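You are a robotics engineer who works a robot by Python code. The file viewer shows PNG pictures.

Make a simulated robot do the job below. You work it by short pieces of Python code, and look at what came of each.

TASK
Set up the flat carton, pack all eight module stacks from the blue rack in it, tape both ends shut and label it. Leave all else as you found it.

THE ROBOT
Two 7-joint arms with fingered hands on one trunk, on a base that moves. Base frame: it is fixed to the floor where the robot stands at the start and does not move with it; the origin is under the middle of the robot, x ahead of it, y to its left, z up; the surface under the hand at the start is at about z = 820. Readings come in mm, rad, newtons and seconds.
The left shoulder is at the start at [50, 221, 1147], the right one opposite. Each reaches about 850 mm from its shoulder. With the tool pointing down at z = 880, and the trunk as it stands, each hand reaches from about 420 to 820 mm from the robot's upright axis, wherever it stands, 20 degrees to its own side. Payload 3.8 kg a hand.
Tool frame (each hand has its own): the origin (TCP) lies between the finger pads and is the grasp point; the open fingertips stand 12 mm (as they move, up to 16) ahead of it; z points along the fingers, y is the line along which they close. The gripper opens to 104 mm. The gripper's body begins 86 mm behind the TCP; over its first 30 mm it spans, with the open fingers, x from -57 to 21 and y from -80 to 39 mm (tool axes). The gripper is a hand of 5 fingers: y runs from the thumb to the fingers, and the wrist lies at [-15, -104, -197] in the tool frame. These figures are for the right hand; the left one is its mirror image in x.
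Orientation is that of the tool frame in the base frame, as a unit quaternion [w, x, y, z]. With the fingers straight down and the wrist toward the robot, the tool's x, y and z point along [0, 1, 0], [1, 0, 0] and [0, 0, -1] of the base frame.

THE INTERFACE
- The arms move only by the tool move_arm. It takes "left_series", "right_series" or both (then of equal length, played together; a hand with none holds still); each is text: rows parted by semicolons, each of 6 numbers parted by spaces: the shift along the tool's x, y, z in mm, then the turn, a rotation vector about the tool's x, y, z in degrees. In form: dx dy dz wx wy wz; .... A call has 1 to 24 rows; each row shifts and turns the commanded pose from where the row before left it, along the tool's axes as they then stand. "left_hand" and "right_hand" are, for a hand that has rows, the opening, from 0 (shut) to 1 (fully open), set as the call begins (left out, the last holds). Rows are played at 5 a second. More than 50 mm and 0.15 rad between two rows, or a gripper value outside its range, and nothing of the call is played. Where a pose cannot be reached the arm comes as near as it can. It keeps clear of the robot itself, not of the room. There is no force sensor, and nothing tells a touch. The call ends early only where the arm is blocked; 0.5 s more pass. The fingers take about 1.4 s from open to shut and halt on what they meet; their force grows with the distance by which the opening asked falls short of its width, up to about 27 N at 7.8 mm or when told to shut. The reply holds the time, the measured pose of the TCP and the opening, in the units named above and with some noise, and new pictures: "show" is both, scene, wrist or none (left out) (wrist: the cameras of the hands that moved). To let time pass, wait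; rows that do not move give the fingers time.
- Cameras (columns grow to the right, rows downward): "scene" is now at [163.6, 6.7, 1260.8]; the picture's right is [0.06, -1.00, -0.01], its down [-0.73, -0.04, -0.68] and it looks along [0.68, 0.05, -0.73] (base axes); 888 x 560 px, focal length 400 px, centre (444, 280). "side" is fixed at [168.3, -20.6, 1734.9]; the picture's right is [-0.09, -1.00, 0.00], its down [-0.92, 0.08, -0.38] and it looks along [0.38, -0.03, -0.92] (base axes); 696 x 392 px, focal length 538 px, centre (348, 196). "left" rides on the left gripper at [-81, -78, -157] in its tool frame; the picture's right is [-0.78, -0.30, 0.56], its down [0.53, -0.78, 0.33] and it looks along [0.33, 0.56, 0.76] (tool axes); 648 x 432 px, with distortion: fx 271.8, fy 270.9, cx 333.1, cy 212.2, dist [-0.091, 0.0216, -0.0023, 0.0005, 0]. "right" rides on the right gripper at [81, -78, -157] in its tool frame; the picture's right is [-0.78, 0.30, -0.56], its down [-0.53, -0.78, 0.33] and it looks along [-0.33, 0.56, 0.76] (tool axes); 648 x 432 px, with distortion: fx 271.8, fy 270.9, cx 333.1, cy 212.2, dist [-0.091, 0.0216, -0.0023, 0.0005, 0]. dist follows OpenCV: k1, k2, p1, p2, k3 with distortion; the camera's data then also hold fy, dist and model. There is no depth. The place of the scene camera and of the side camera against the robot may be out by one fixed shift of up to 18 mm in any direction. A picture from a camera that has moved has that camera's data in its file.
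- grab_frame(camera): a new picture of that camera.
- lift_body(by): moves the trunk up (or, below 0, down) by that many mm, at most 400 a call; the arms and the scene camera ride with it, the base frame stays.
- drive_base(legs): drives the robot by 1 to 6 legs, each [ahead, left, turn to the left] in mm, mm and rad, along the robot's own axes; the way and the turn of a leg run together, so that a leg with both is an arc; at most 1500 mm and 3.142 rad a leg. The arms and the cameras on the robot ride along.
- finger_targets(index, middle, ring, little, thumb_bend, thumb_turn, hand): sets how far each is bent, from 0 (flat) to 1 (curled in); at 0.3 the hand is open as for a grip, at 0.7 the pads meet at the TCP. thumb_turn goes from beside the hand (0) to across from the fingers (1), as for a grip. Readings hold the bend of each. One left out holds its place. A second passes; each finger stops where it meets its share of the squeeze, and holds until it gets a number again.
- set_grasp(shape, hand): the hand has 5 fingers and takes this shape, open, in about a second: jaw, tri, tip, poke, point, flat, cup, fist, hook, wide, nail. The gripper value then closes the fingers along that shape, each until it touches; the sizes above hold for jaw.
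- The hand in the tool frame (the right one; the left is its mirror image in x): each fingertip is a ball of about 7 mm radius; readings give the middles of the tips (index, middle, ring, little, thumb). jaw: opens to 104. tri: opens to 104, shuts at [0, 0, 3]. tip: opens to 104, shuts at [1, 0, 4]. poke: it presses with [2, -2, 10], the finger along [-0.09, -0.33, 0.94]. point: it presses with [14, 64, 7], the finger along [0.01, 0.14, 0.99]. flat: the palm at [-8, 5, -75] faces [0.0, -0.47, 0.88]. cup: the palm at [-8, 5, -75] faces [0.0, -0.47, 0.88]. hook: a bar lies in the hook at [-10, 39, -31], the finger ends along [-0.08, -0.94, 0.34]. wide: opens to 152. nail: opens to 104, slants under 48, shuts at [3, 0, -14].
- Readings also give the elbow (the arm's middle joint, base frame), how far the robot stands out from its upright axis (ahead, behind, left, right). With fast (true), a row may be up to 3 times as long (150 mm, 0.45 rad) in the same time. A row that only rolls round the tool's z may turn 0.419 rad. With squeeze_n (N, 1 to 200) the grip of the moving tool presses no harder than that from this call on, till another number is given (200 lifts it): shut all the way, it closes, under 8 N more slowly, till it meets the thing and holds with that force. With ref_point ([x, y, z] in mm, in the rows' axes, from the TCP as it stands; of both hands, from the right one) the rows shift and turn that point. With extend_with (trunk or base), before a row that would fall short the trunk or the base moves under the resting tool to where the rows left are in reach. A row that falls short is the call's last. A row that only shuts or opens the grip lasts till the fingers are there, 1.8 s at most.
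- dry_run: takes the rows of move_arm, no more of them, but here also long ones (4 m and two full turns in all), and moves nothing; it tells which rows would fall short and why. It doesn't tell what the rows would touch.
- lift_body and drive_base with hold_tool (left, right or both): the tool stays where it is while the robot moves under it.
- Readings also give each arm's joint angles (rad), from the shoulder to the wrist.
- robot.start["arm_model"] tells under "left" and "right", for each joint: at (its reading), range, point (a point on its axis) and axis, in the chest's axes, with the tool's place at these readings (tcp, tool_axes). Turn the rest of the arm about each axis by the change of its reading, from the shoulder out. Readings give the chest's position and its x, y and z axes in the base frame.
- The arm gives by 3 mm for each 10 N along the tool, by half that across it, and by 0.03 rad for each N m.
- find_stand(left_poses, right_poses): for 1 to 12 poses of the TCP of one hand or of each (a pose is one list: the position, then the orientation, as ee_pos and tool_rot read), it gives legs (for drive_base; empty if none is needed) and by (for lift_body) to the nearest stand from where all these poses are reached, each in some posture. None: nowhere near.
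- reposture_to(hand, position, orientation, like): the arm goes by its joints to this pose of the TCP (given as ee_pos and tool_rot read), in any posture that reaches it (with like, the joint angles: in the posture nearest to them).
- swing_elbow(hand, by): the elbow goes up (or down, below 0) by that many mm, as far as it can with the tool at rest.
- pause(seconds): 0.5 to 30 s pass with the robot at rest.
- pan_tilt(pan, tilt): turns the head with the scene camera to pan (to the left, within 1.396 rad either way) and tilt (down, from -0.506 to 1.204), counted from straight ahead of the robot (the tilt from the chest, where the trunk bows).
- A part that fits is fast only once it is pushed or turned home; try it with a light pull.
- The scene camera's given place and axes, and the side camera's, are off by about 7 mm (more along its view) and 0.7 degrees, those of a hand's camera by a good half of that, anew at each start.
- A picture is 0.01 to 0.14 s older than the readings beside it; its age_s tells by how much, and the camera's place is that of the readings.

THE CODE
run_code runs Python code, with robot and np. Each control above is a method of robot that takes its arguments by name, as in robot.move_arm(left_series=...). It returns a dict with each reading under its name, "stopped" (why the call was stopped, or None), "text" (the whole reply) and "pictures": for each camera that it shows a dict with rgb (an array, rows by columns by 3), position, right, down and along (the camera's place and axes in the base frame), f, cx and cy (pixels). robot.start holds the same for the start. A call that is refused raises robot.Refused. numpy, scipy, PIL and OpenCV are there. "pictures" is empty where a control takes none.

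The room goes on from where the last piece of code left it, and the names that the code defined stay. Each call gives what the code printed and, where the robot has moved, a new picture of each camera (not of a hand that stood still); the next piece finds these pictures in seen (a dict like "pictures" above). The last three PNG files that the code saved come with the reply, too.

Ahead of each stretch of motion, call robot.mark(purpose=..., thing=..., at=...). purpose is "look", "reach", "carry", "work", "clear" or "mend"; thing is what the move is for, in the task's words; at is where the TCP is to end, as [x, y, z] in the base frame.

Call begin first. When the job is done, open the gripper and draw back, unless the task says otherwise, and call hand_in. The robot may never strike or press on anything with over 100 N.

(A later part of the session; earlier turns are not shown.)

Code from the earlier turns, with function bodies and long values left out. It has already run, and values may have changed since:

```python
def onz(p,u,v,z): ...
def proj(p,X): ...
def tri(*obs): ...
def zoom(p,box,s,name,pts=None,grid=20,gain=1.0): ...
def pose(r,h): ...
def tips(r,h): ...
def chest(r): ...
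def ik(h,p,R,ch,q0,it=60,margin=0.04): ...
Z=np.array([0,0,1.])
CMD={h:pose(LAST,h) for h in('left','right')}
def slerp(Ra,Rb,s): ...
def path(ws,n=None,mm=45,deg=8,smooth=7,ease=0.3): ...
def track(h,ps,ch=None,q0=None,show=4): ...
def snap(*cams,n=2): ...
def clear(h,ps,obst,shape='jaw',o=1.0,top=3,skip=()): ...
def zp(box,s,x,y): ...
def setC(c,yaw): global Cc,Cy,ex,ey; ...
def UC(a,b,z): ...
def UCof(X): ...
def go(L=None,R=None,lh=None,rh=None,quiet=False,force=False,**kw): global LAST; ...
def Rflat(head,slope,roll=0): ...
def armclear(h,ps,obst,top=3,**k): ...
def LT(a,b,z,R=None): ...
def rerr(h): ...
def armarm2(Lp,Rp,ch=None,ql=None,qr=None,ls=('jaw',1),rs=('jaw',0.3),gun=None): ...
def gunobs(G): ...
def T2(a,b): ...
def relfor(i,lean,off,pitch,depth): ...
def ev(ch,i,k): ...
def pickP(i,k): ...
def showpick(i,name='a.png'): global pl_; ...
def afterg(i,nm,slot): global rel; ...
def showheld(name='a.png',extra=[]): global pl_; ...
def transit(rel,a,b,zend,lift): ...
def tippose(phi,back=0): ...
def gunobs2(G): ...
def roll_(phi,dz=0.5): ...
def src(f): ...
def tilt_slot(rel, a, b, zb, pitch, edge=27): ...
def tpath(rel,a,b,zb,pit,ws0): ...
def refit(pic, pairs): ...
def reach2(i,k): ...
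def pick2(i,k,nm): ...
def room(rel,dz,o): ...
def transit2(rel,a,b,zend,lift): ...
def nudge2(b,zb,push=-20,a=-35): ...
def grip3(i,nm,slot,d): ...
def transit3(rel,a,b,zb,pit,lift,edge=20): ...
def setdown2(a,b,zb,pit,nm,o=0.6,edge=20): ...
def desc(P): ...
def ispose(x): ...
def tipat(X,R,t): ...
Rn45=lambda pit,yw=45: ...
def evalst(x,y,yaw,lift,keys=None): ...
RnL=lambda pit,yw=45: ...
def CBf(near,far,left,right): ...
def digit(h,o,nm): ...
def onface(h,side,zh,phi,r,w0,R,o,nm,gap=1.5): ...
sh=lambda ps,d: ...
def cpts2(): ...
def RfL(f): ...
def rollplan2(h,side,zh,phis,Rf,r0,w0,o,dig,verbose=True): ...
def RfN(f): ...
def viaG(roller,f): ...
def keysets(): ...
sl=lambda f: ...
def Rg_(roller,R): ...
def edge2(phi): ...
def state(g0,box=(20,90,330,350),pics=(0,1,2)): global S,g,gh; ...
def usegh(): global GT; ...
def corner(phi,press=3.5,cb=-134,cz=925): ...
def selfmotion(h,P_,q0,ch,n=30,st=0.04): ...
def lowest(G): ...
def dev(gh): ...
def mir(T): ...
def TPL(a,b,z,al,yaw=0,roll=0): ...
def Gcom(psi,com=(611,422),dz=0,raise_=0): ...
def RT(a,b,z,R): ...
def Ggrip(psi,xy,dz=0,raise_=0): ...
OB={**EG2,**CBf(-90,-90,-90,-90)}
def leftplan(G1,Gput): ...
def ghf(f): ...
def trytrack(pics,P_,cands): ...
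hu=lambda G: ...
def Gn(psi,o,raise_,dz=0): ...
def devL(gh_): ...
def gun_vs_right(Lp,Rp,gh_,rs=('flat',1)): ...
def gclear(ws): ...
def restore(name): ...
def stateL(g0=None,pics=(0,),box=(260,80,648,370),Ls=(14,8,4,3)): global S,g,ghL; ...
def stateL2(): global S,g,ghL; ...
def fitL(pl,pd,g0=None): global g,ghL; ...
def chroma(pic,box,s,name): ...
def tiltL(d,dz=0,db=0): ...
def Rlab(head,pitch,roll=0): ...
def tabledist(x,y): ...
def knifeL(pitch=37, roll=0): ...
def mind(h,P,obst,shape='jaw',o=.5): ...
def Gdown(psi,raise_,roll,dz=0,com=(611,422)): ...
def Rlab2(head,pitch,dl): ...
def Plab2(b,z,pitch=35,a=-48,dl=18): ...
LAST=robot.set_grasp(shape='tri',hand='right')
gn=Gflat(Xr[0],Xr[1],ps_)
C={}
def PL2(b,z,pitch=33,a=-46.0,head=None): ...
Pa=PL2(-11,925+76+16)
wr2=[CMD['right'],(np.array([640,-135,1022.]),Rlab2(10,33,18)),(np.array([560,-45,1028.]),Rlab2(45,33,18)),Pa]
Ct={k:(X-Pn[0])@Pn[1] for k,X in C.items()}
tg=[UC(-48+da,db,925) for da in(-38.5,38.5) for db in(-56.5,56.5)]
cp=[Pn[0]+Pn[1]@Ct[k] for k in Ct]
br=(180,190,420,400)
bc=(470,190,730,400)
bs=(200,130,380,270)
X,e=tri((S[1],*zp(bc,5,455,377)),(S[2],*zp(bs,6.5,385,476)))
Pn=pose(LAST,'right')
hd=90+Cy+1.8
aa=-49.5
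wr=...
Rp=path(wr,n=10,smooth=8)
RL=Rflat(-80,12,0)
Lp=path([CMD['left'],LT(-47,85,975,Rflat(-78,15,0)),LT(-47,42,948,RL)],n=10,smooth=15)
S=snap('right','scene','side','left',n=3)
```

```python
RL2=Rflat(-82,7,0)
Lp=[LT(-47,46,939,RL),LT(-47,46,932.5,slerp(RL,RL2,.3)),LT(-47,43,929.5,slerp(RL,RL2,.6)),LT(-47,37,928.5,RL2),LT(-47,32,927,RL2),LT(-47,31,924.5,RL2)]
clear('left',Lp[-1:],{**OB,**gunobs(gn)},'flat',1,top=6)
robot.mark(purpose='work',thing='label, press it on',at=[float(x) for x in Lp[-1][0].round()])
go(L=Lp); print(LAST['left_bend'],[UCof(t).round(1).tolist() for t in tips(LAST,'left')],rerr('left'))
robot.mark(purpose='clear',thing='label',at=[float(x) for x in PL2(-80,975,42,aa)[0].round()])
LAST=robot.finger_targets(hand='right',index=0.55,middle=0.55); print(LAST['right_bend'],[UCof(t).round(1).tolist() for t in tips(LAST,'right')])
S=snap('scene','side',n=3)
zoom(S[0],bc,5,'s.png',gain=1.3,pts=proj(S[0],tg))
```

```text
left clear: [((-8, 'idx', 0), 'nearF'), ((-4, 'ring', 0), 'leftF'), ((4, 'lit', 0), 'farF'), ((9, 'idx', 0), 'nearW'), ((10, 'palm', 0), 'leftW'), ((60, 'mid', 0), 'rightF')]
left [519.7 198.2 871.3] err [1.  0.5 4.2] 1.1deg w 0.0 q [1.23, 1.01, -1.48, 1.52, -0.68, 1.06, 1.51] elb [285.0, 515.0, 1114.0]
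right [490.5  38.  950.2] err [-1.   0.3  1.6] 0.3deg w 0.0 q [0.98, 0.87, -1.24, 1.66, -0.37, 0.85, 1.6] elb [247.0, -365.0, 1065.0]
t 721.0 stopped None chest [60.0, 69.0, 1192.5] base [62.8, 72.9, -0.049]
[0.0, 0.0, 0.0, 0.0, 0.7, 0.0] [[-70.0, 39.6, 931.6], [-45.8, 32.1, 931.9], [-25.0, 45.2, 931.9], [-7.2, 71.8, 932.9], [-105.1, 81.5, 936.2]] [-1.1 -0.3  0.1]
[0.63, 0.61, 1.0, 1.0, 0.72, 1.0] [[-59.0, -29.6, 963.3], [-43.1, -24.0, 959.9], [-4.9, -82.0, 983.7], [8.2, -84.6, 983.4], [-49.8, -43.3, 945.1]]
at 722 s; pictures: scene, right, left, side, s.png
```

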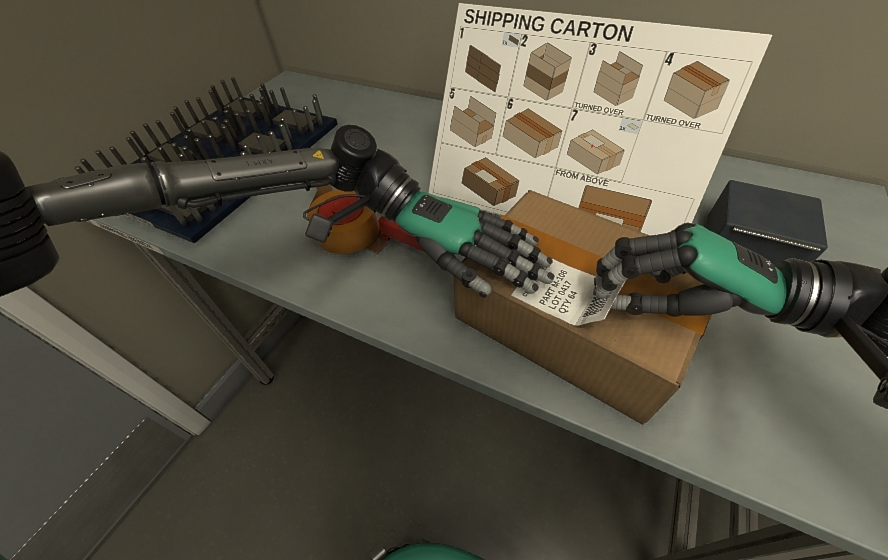

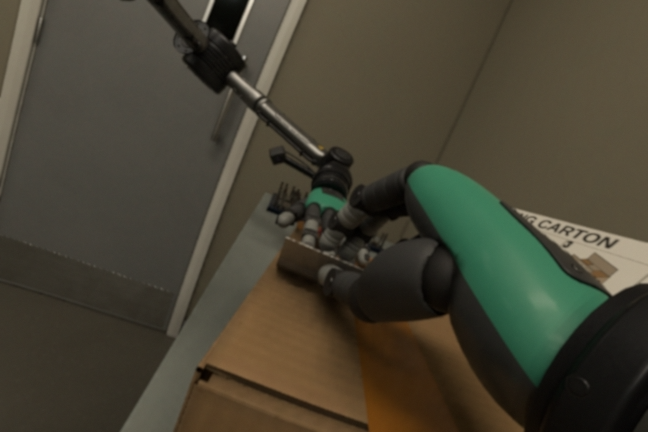

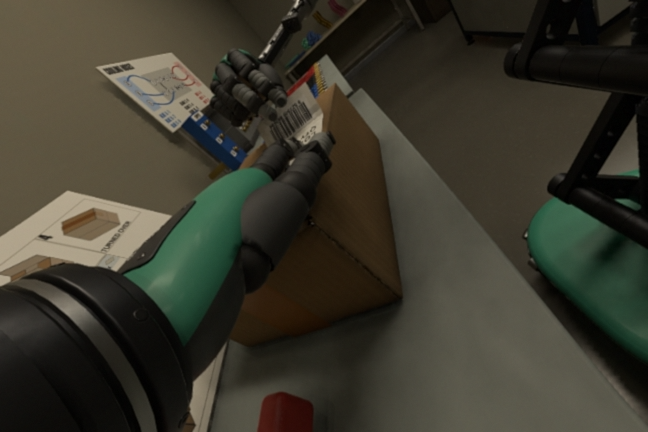

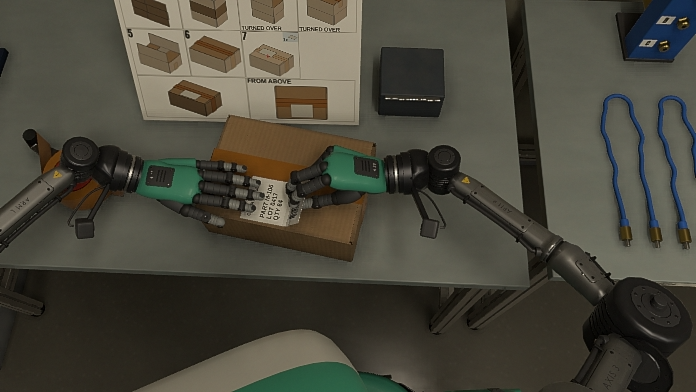

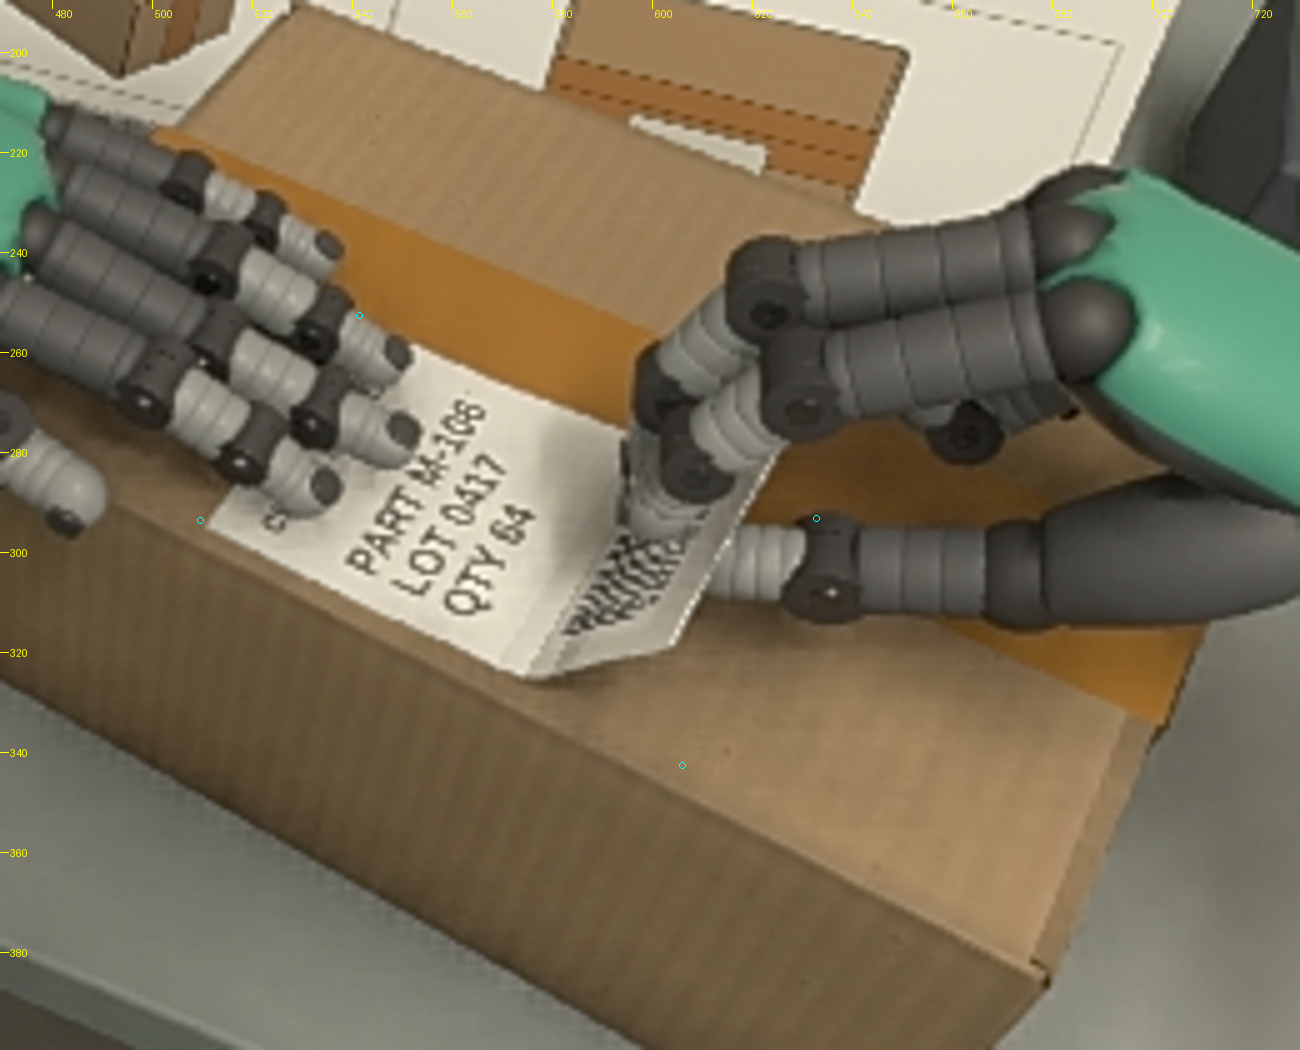

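```python
RR=Rflat(84,10,0)
Pw=PL2(-88,975,50,aa,head=hd-6)
Rp=path([CMD['right'],PL2(-52,949,42,aa),PL2(-70,955,44,aa),Pw],n=6,smooth=10)
clear('right',Rp,OB,'jaw',0.1,top=2); clear('right',[Pw],OB,'flat',1,top=2); armarm2([CMD['left']],[Pw],ls=('flat',1),rs=('flat',1))
go(R=Rp)
LAST=robot.set_grasp(shape='flat',hand='right'); print(LAST['right_bend'],[UCof(t).round(1).tolist() for t in tips(LAST,'right')])
S=snap('scene','side','right',n=3)
zoom(S[0],bc,5,'s.png',gain=1.3,pts=proj(S[0],tg))
for b in(12,-65):
    P=RT(-48,b,927,RR); print(desc(P),[UCof(P[0]+RR@np.array(t)).round().tolist() for t in LAST['right_fingertips']]); print(ik('right',*P,chest(LAST),LAST['right_joint angles'])[:3]); clear('right',[P],OB,'flat',1,top=5)
```

```text
right clear: [((5, 'thumb', 0), 'nearF'), ((8, 'thumb', 0), 'rightF')]
right clear: [((93, 'palm', 0), 'farF'), ((95, 'palm', 0), 'nearF')]
arm-arm (125, 'mid', 'mid', 0)
left [519.  195.3 870.8] err [ 0.3 -2.4  3.7] 1.2deg w 0.5 q [1.23, 1.01, -1.48, 1.52, -0.69, 1.06, 1.51] elb [285.0, 515.0, 1114.0]
right [476.9  -8.9 977.5] err [ 0.1 -0.   0.7] 0.5deg w 16.6 q [1.06, 1.1, -1.26, 1.87, -0.44, 0.74, 1.8] elb [212.0, -408.0, 1108.0]
t 724.7 stopped None chest [59.6, 69.0, 1193.4] base [62.7, 72.8, -0.049]
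[0.05, 0.02, 0.05, 0.18, 0.34, 0.25] [[-48.8, -34.5, 1053.3], [-28.8, -20.5, 1055.3], [-7.7, -26.5, 1042.9], [14.3, -49.4, 1026.7], [-76.2, -83.8, 1057.2]]
p=[461.0, 5.0, 874.0] y=[0.38, 0.87, 0.31] z=[0.12, 0.29, -0.95] [[-70.0, 0.0, 921.0], [-48.0, 11.0, 923.0], [-27.0, -2.0, 920.0], [-8.0, -32.0, 920.0], [-108.0, -39.0, 936.0]]
(array([ 1.6,  1. , -2. ,  2.1, -1.6,  0.2,  2.8]), np.float64(0.16532004742470935), np.float64(0.0726729160345347))
right clear: [((-7, 'mid', 0), 'nearF'), ((4, 'lit', 0), 'farF'), ((7, 'lit', 0), 'rightF'), ((11, 'thumb', 0), 'nearW'), ((20, 'thumb', 0), 'rightW')]
p=[438.0, -68.0, 874.0] y=[0.38, 0.87, 0.31] z=[0.12, 0.29, -0.95] [[-70.0, -77.0, 921.0], [-48.0, -66.0, 923.0], [-27.0, -79.0, 920.0], [-8.0, -109.0, 920.0], [-108.0, -116.0, 936.0]]
(array([ 1.2,  1.3, -1.6,  2.2, -1.2,  0.4,  2.3]), np.float64(0.055153724326544445), np.float64(0.01663792259820738))
right clear: [((-7, 'mid', 0), 'nearF'), ((-4, 'mid', 0), 'rightF'), ((3, 'lit', 0), 'farF'), ((10, 'thumb', 0), 'nearW'), ((13, 'thumb', 0), 'rightW')]
at 727 s; pictures: scene, right, left, side, s.png
```

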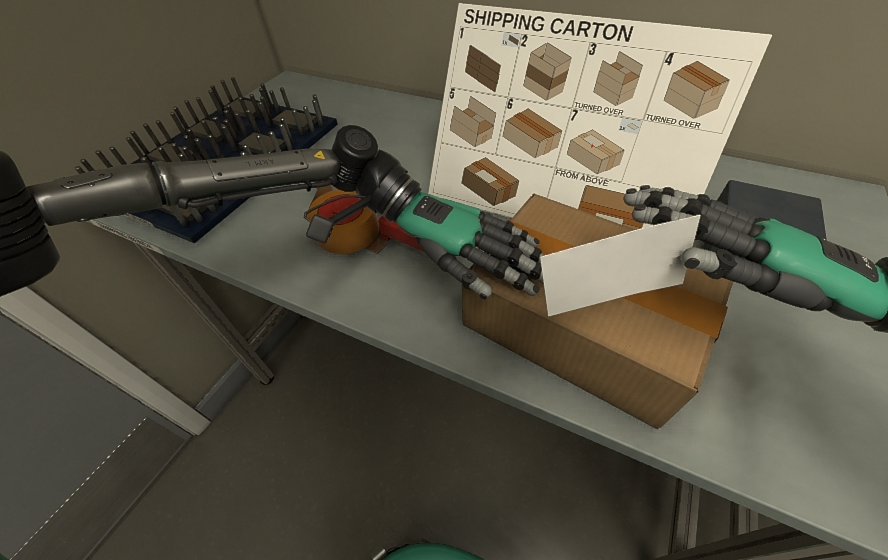

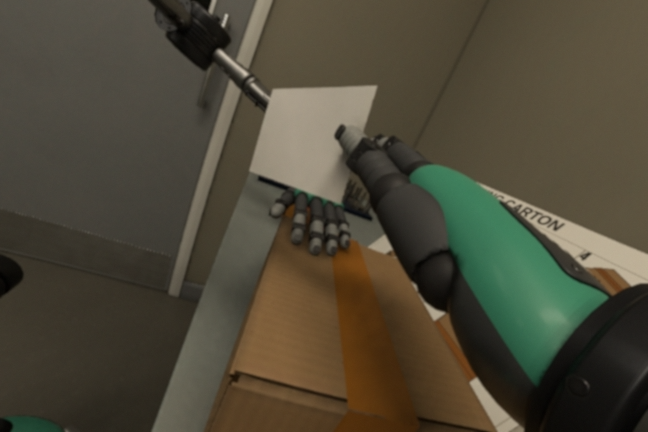

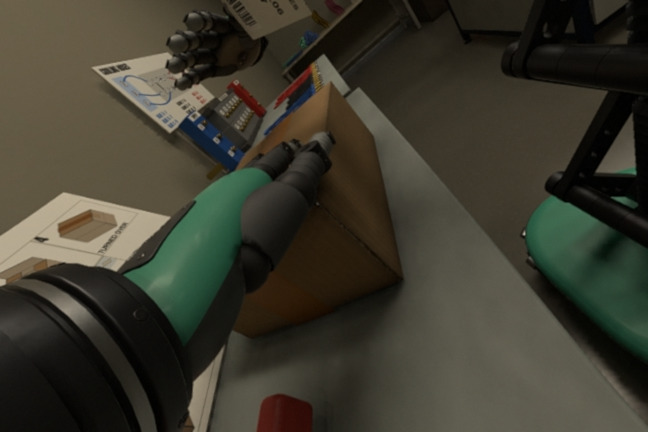

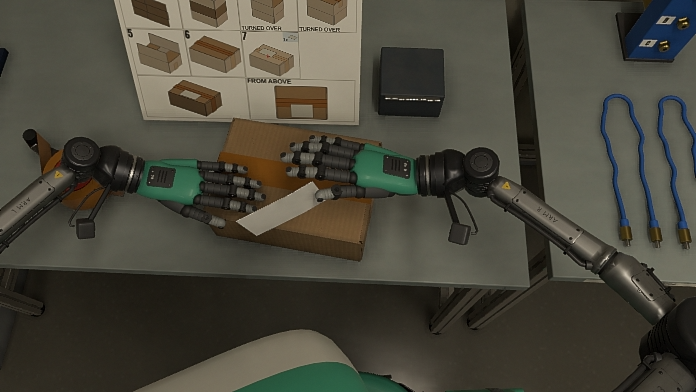

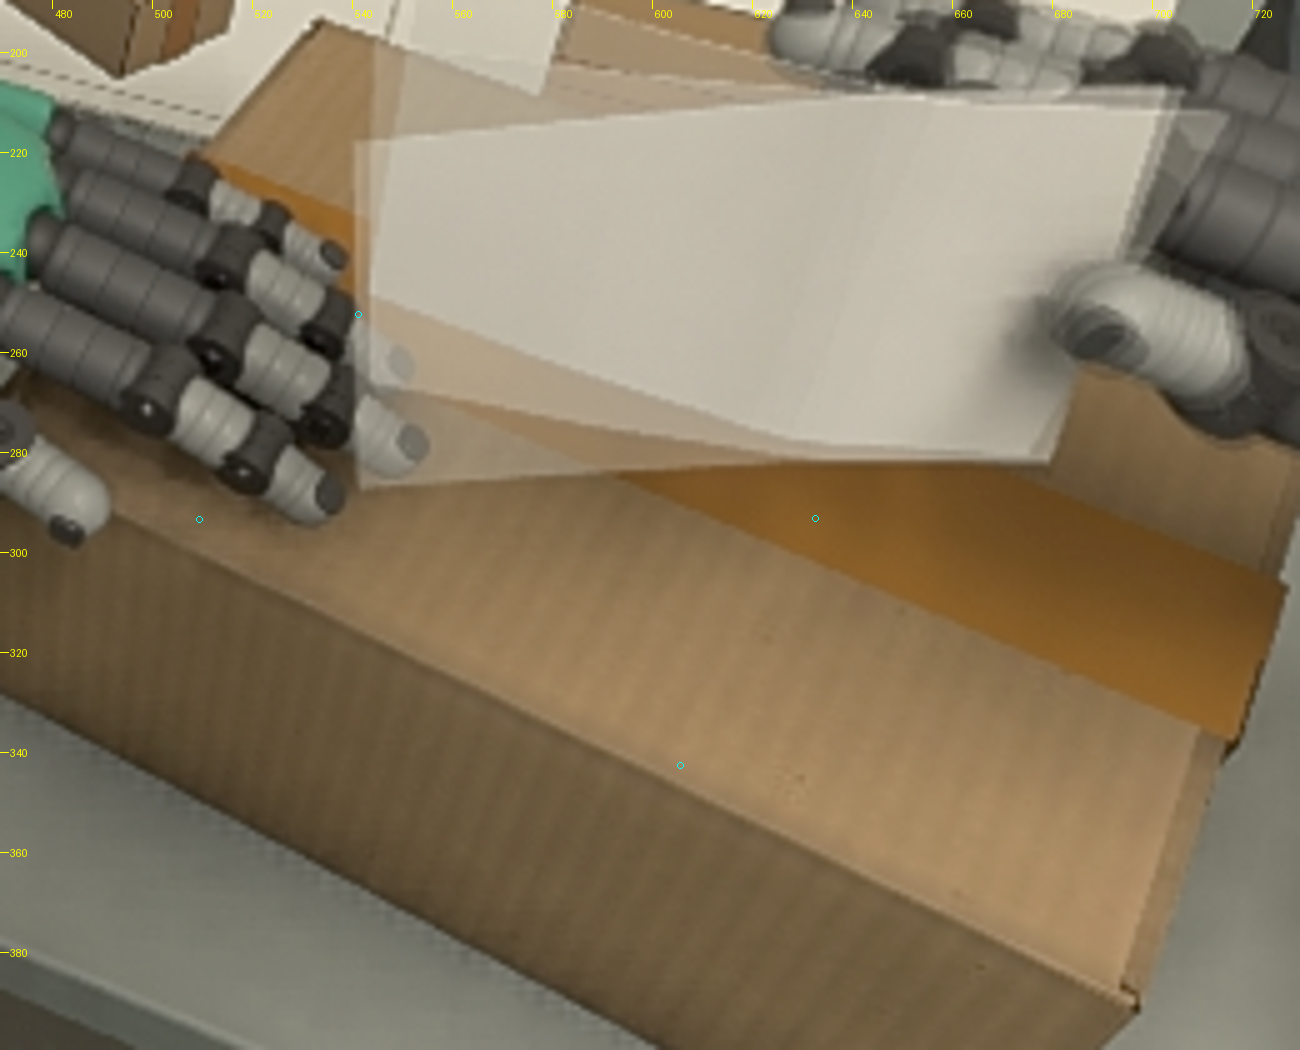

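```python
import time; time.sleep(2.0)
S=snap('scene','side','right','left',n=1)
print([p.get('age_s') for p in S])
bc2=(500,150,800,380)
zoom(S[0],bc2,4.3,'s.png',gain=1.2)
zoom(S[1],(200,110,400,270),6,'d.png',gain=1.3)
zoom(S[2],(200,40,460,270),4.5,'r.png',gain=1.6)
r=robot.grab_frame(camera='left'); print(r['text'][:1500])
```

```text
[0.024, 0.058, 0.035, 0.03]
taken
at 729 s; pictures: s.png, d.png, r.png
```

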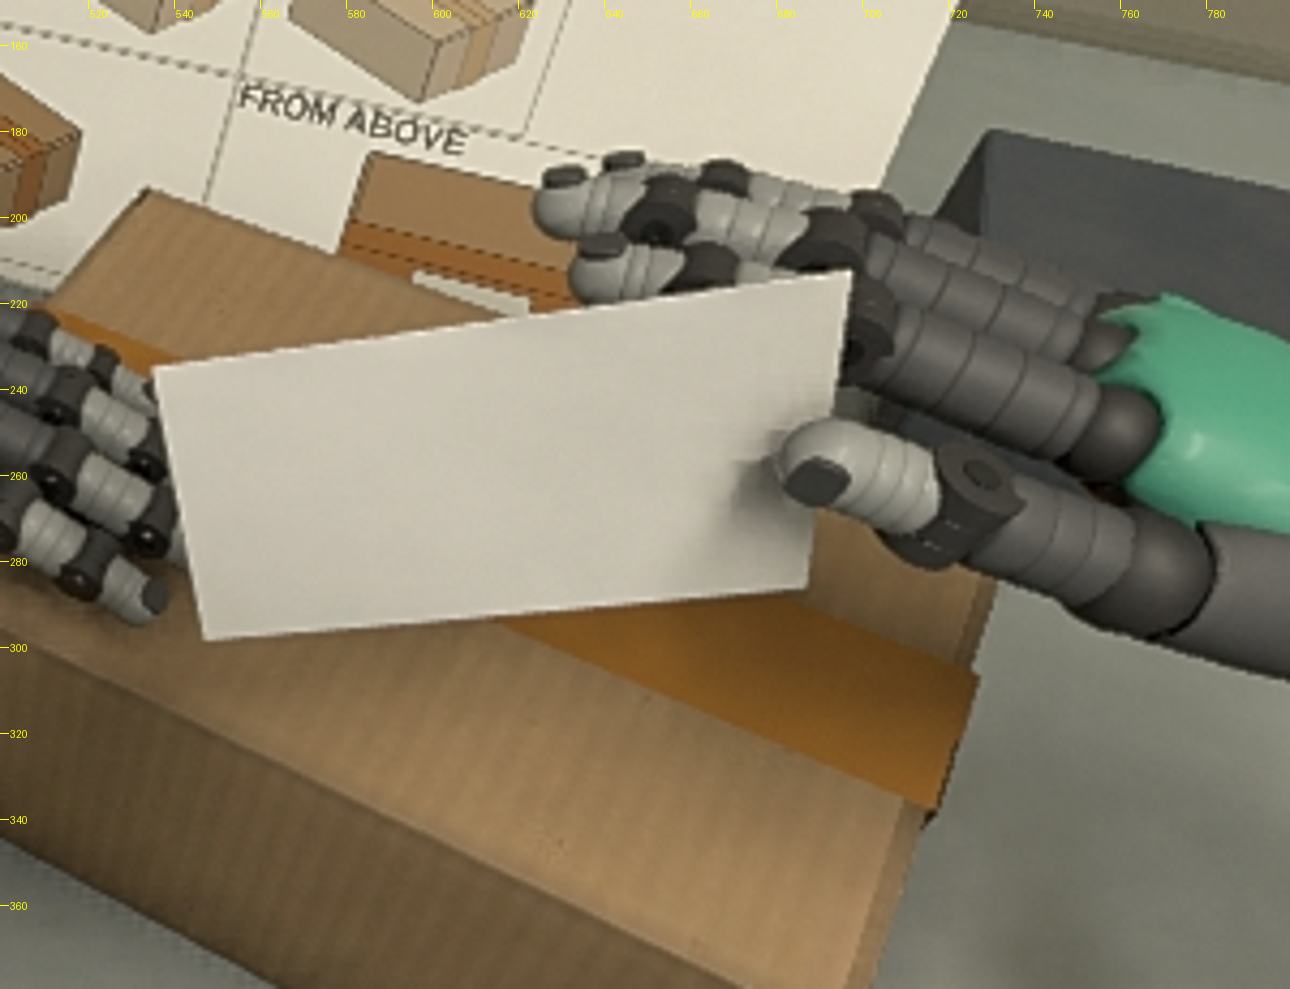

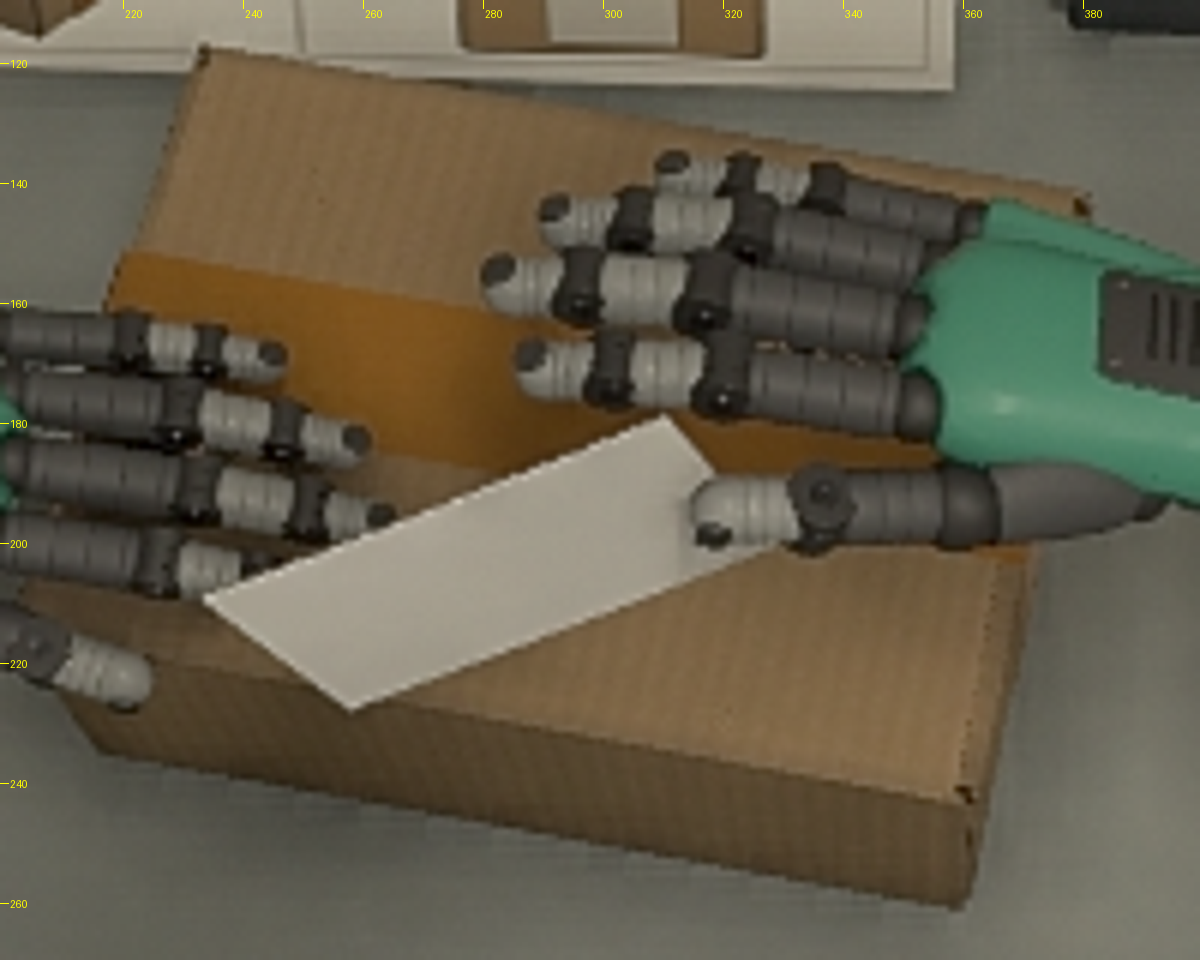

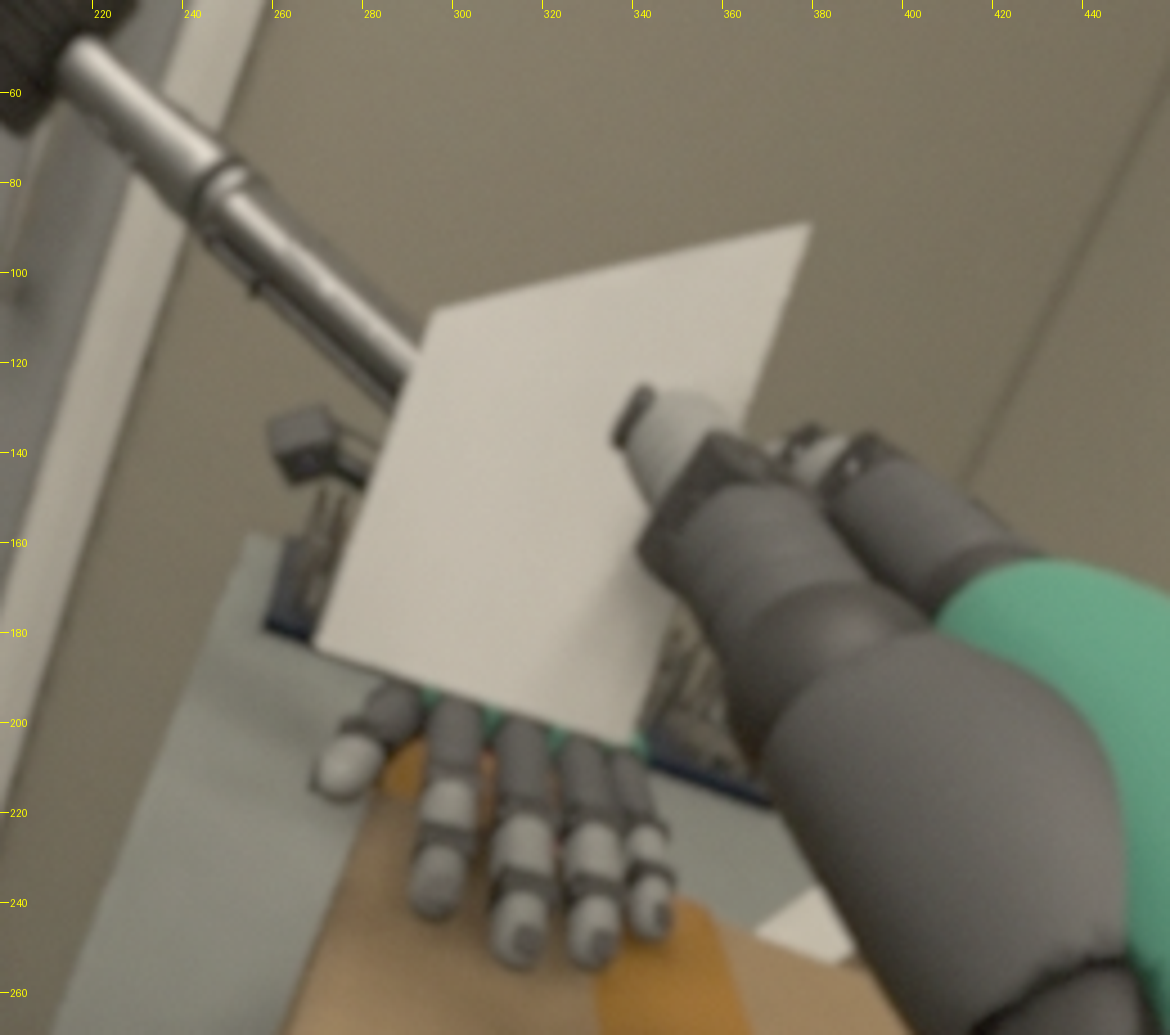

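```python
bs2=(200,110,400,270)
print([UCof(onz(S[1],*zp(bs2,6,*a),924)).round(1) for a in[(203,45),(1090,197),(972,803)]])
A_=np.array([onz(S[1],*zp(bs2,6,*a),924) for a in[(203,45),(1090,197),(972,803)]])
c_=(A_[0]+A_[2])/2; e=A_[0]-A_[1]; f=A_[1]-A_[2]; y1=np.degrees(np.arctan2(e[1],e[0]))-90; y2=np.degrees(np.arctan2(f[1],f[0])); print(c_,y1,y2)
setC(c_,(2*y1+y2)/3)
hd=90+Cy+1.8
Pr=PL2(-25,1050,33,aa)
Lh2=LT(-47,100,968,Rflat(-78,15,0))
Lp=path([CMD['left'],(CMD['left'][0]+Z*22,CMD['left'][1]),Lh2],n=6,smooth=12)
Rp=path([CMD['right'],(CMD['right'][0]+Z*35,slerp(CMD['right'][1],Pr[1],.3)),Pr],n=6,smooth=12)
armarm2(Lp,Rp,ls=('flat',1),rs=('flat',1))
robot.mark(purpose='mend',thing='label, stuck to the thumb: bring it back over its spot',at=[float(x) for x in Pr[0].round()])
go(L=Lp,R=Rp,squeeze_n=200)
LAST=robot.finger_targets(hand='right',thumb_bend=0.7,thumb_turn=1.0); print(LAST['right_bend'],LAST['right_fingertips'])
time.sleep(1.5)
S=snap('scene','side','right',n=1)
zoom(S[0],bc2,4.3,'s.png',gain=1.2)
zoom(S[2],(180,100,460,400),3.8,'r.png',gain=1.6)
```

```text
[array([ 88.3, 120.2, 924. ]), array([  95.2, -140.5,  924. ]), array([ -87.7, -145.3,  924. ])]
[546.6  50.1 924. ] -15.745380758601257 -15.772464982454714
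arm-arm (130, 'mid', 'mid', 0)
left [525.8 256.5 923.8] err [ 1.3 -1.7 -0.1] 0.4deg w 0.0 q [1.37, 1.18, -1.48, 1.65, -0.82, 1.11, 1.73] elb [256.0, 539.0, 1151.0]
right [ 492.4   36.6 1050.8] err [-0.1 -0.8 -0.5] 0.3deg w 96.2 q [1.03, 0.91, -1.13, 1.74, -0.26, 0.88, 1.65] elb [246.0, -374.0, 1079.0]
t 730.4 stopped None chest [59.8, 69.5, 1193.3] base [62.7, 72.8, -0.049]
[0.0, 0.0, 0.0, 0.0, 0.79, 0.11] [[10.8, 96.1, -25.8], [-11.1, 106.0, -18.8], [-32.7, 97.2, -23.8], [-54.3, 76.2, -36.2], [86.1, 20.2, -55.5]]
at 734 s; pictures: scene, right, left, side, s.png, r.png
```

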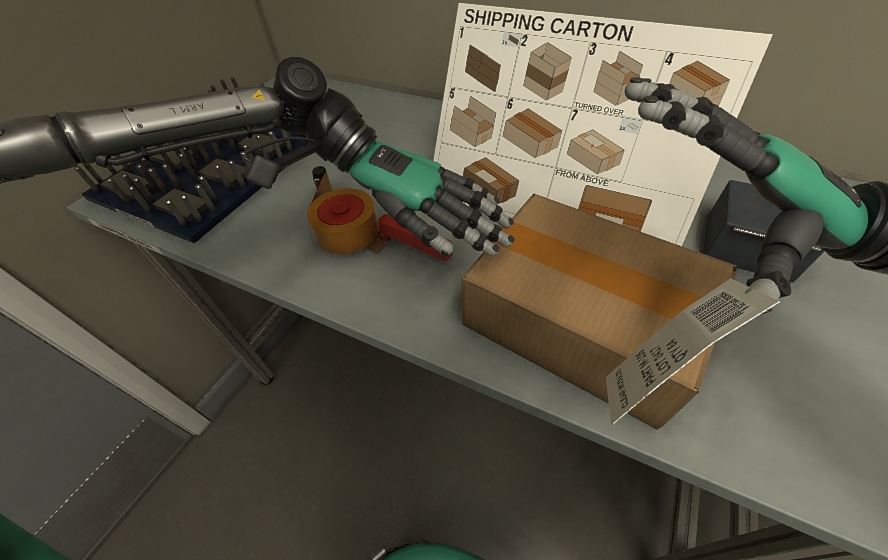

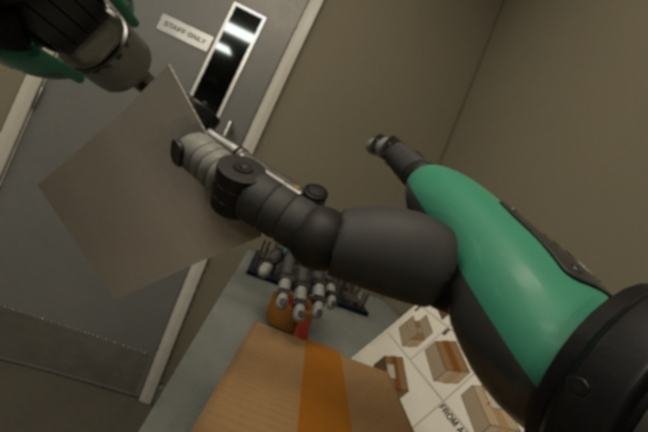

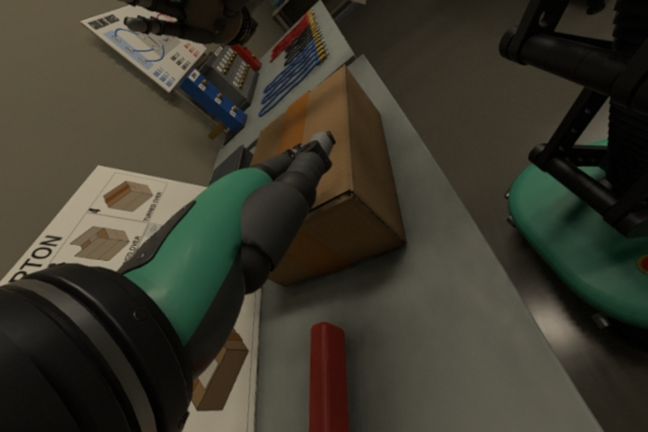

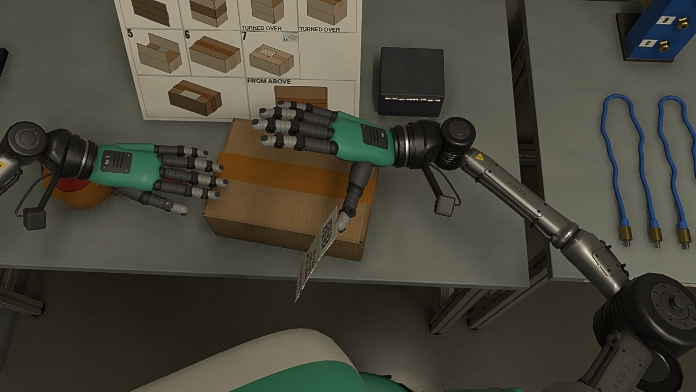

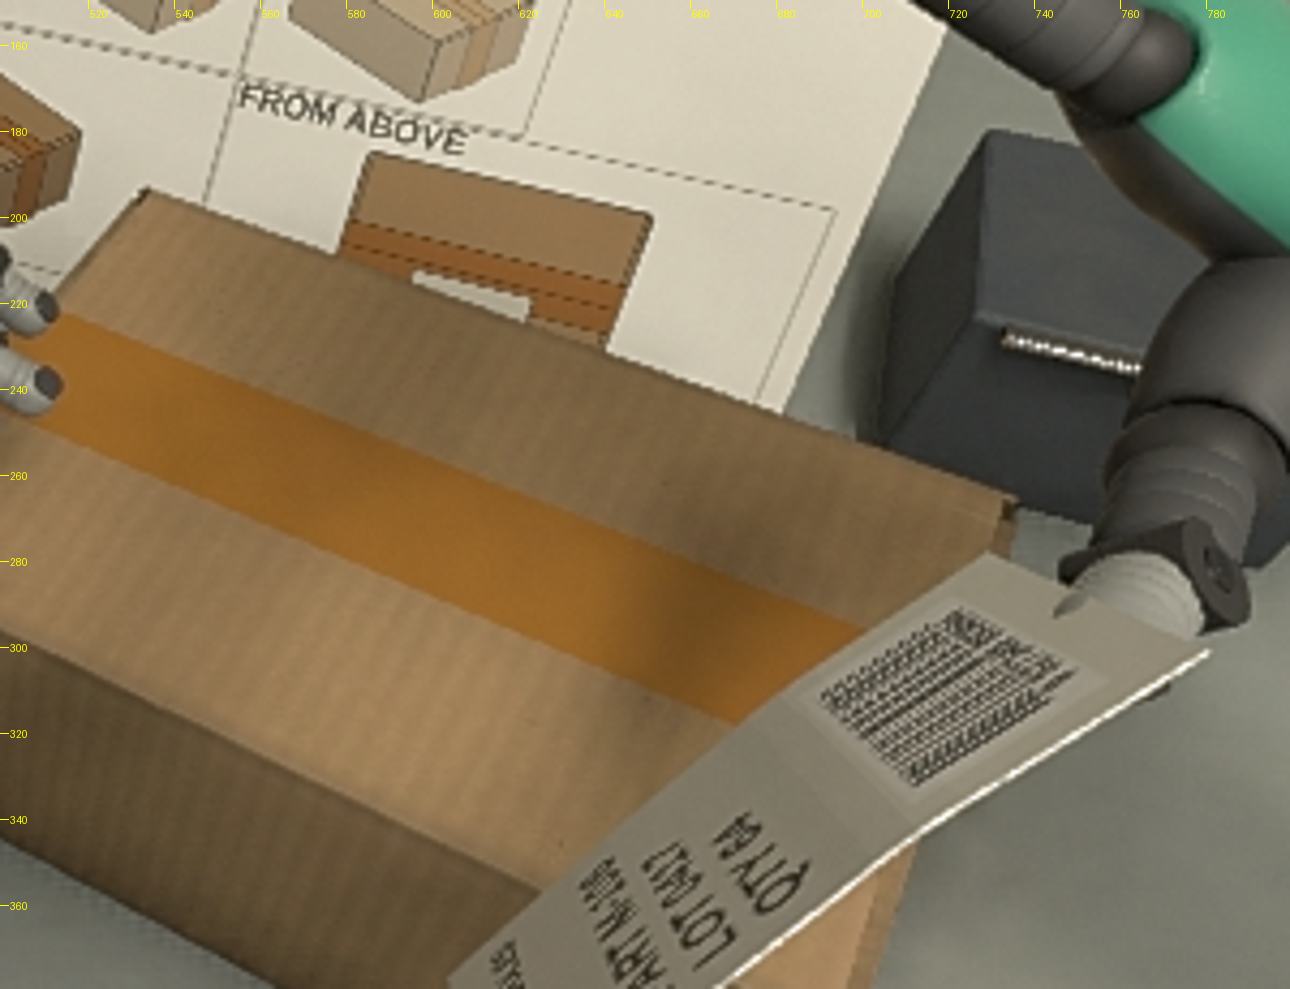

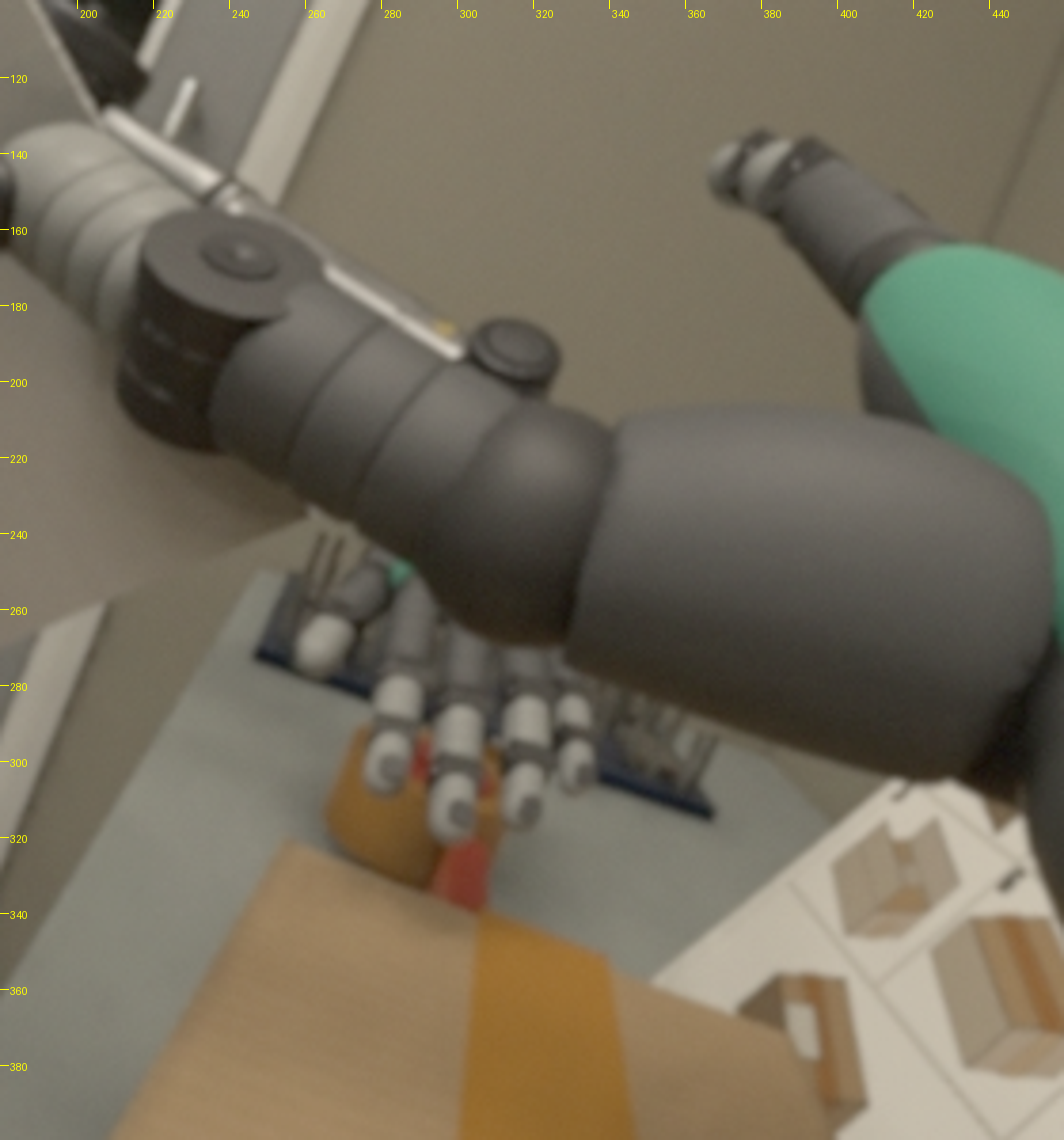

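```python
print(proj(S[2],[tips(LAST,'right')[4]]))
LAST=robot.finger_targets(hand='right',thumb_bend=0.7,thumb_turn=1.0); print(LAST['right_bend'],LAST['right_fingertips'])
time.sleep(1.5)
S=snap('scene','side','right',n=1)
print(proj(S[2],[tips(LAST,'right')[4]]))
```

```text
[[262.9 114.4]]
[0.0, 0.0, 0.0, 0.0, 0.84, 0.28] [[10.8, 96.1, -25.8], [-11.1, 106.0, -18.8], [-32.7, 97.2, -23.8], [-54.3, 76.2, -36.2], [59.1, 7.2, -17.5]]
[[269.7 200.7]]
at 737 s; pictures: scene, right, side
```

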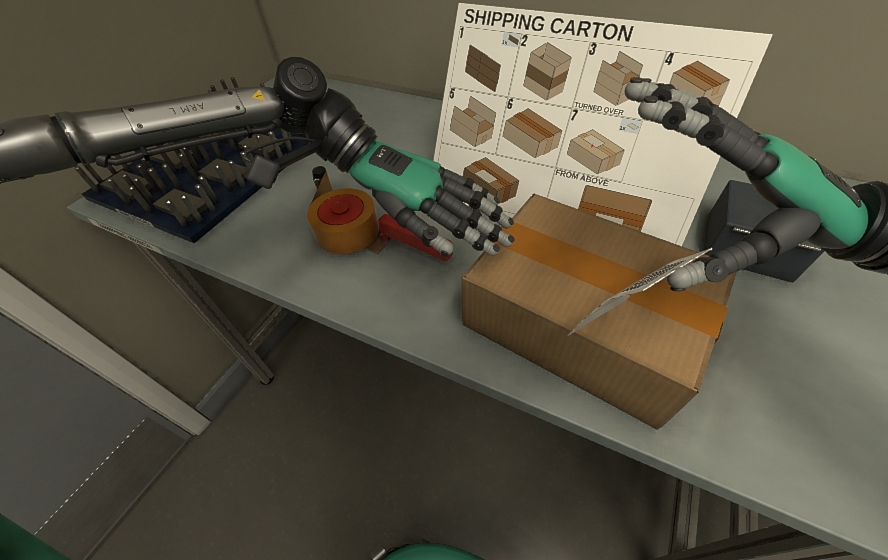

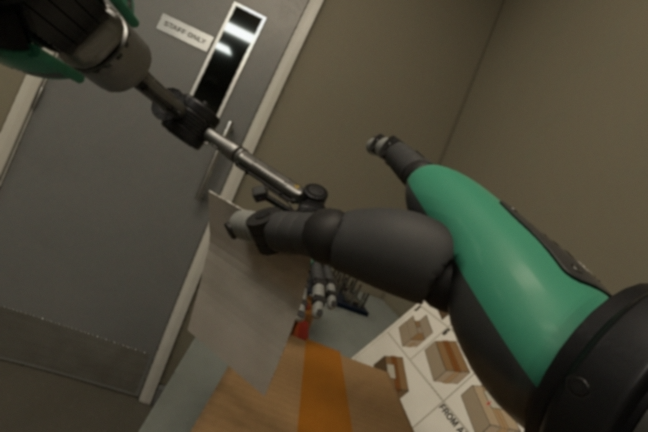

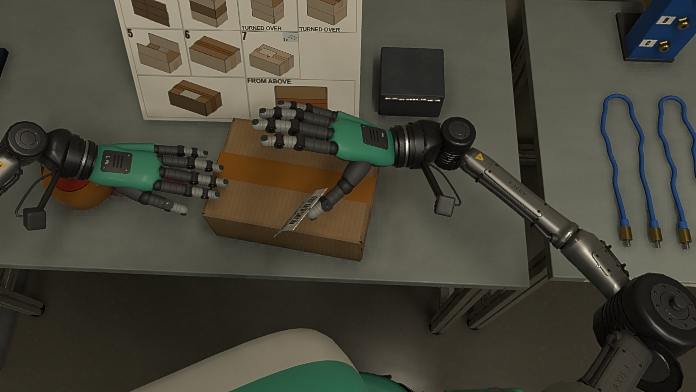

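```python
LAST=robot.pause(seconds=1.0); print(LAST['right_bend'],LAST['right_fingertips'])
S=snap('scene','side','right',n=1)
print(proj(S[2],[tips(LAST,'right')[4]]))
```

```text
[0.0, 0.0, 0.0, 0.0, 0.33, 0.5] [[10.8, 96.1, -25.8], [-11.1, 106.0, -18.8], [-32.7, 97.2, -23.8], [-54.3, 76.2, -36.2], [60.0, -31.6, -7.8]]
[[229.1 264.7]]
at 742 s; pictures: scene, right, side
```

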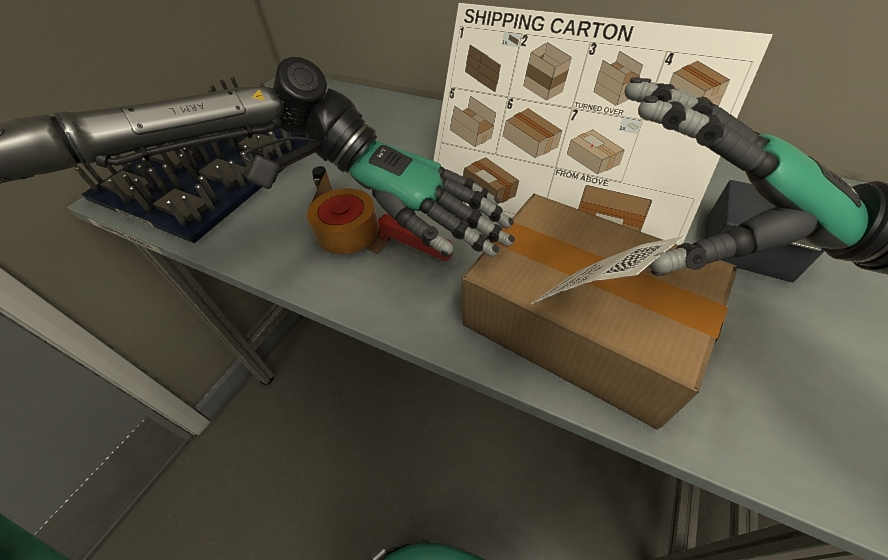

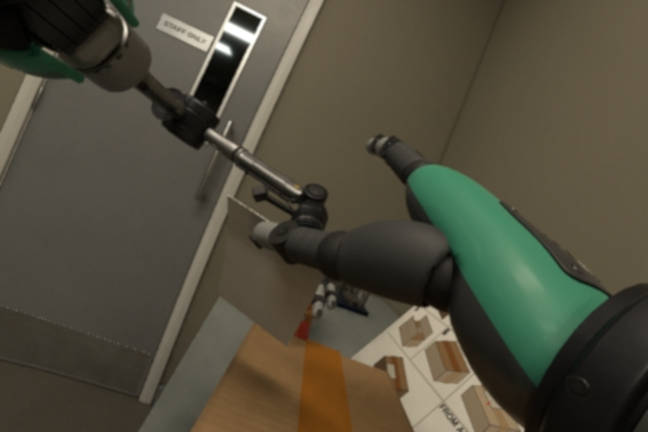

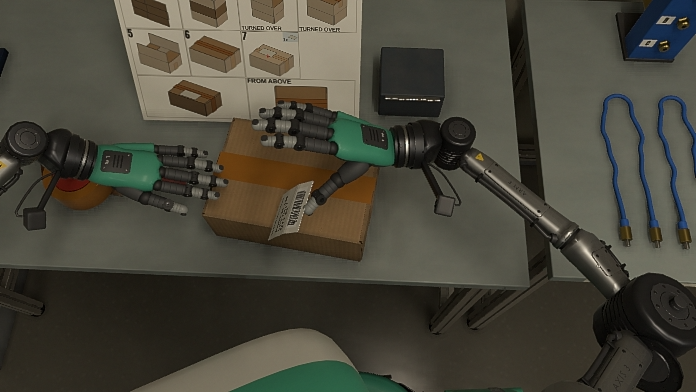

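```python
LAST=robot.set_grasp(shape='jaw',hand='right'); print(LAST['right_bend'],LAST['right_fingertips'])
time.sleep(2.0)
S=snap('scene','side','right','left',n=1)
print(proj(S[2],[tips(LAST,'right')[4]]))
bc3=(520,180,760,400); br3=(170,250,380,432); bs3=(240,140,360,250)
zoom(S[0],bc3,5,'s.png',gain=1.2)
zoom(S[1],bs3,9,'d.png',gain=1.3)
zoom(S[2],br3,5.5,'r.png',gain=1.7)
```

```text
[0.29, 0.27, 0.26, 0.25, 0.33, 0.97] [[6.0, 61.1, 1.9], [-10.7, 63.1, 2.7], [-28.3, 65.4, 0.1], [-45.1, 61.1, -21.8], [1.9, -57.2, 2.1]]
[[296.9 356.1]]
at 746 s; pictures: scene, right, side, s.png, d.png, r.png
```

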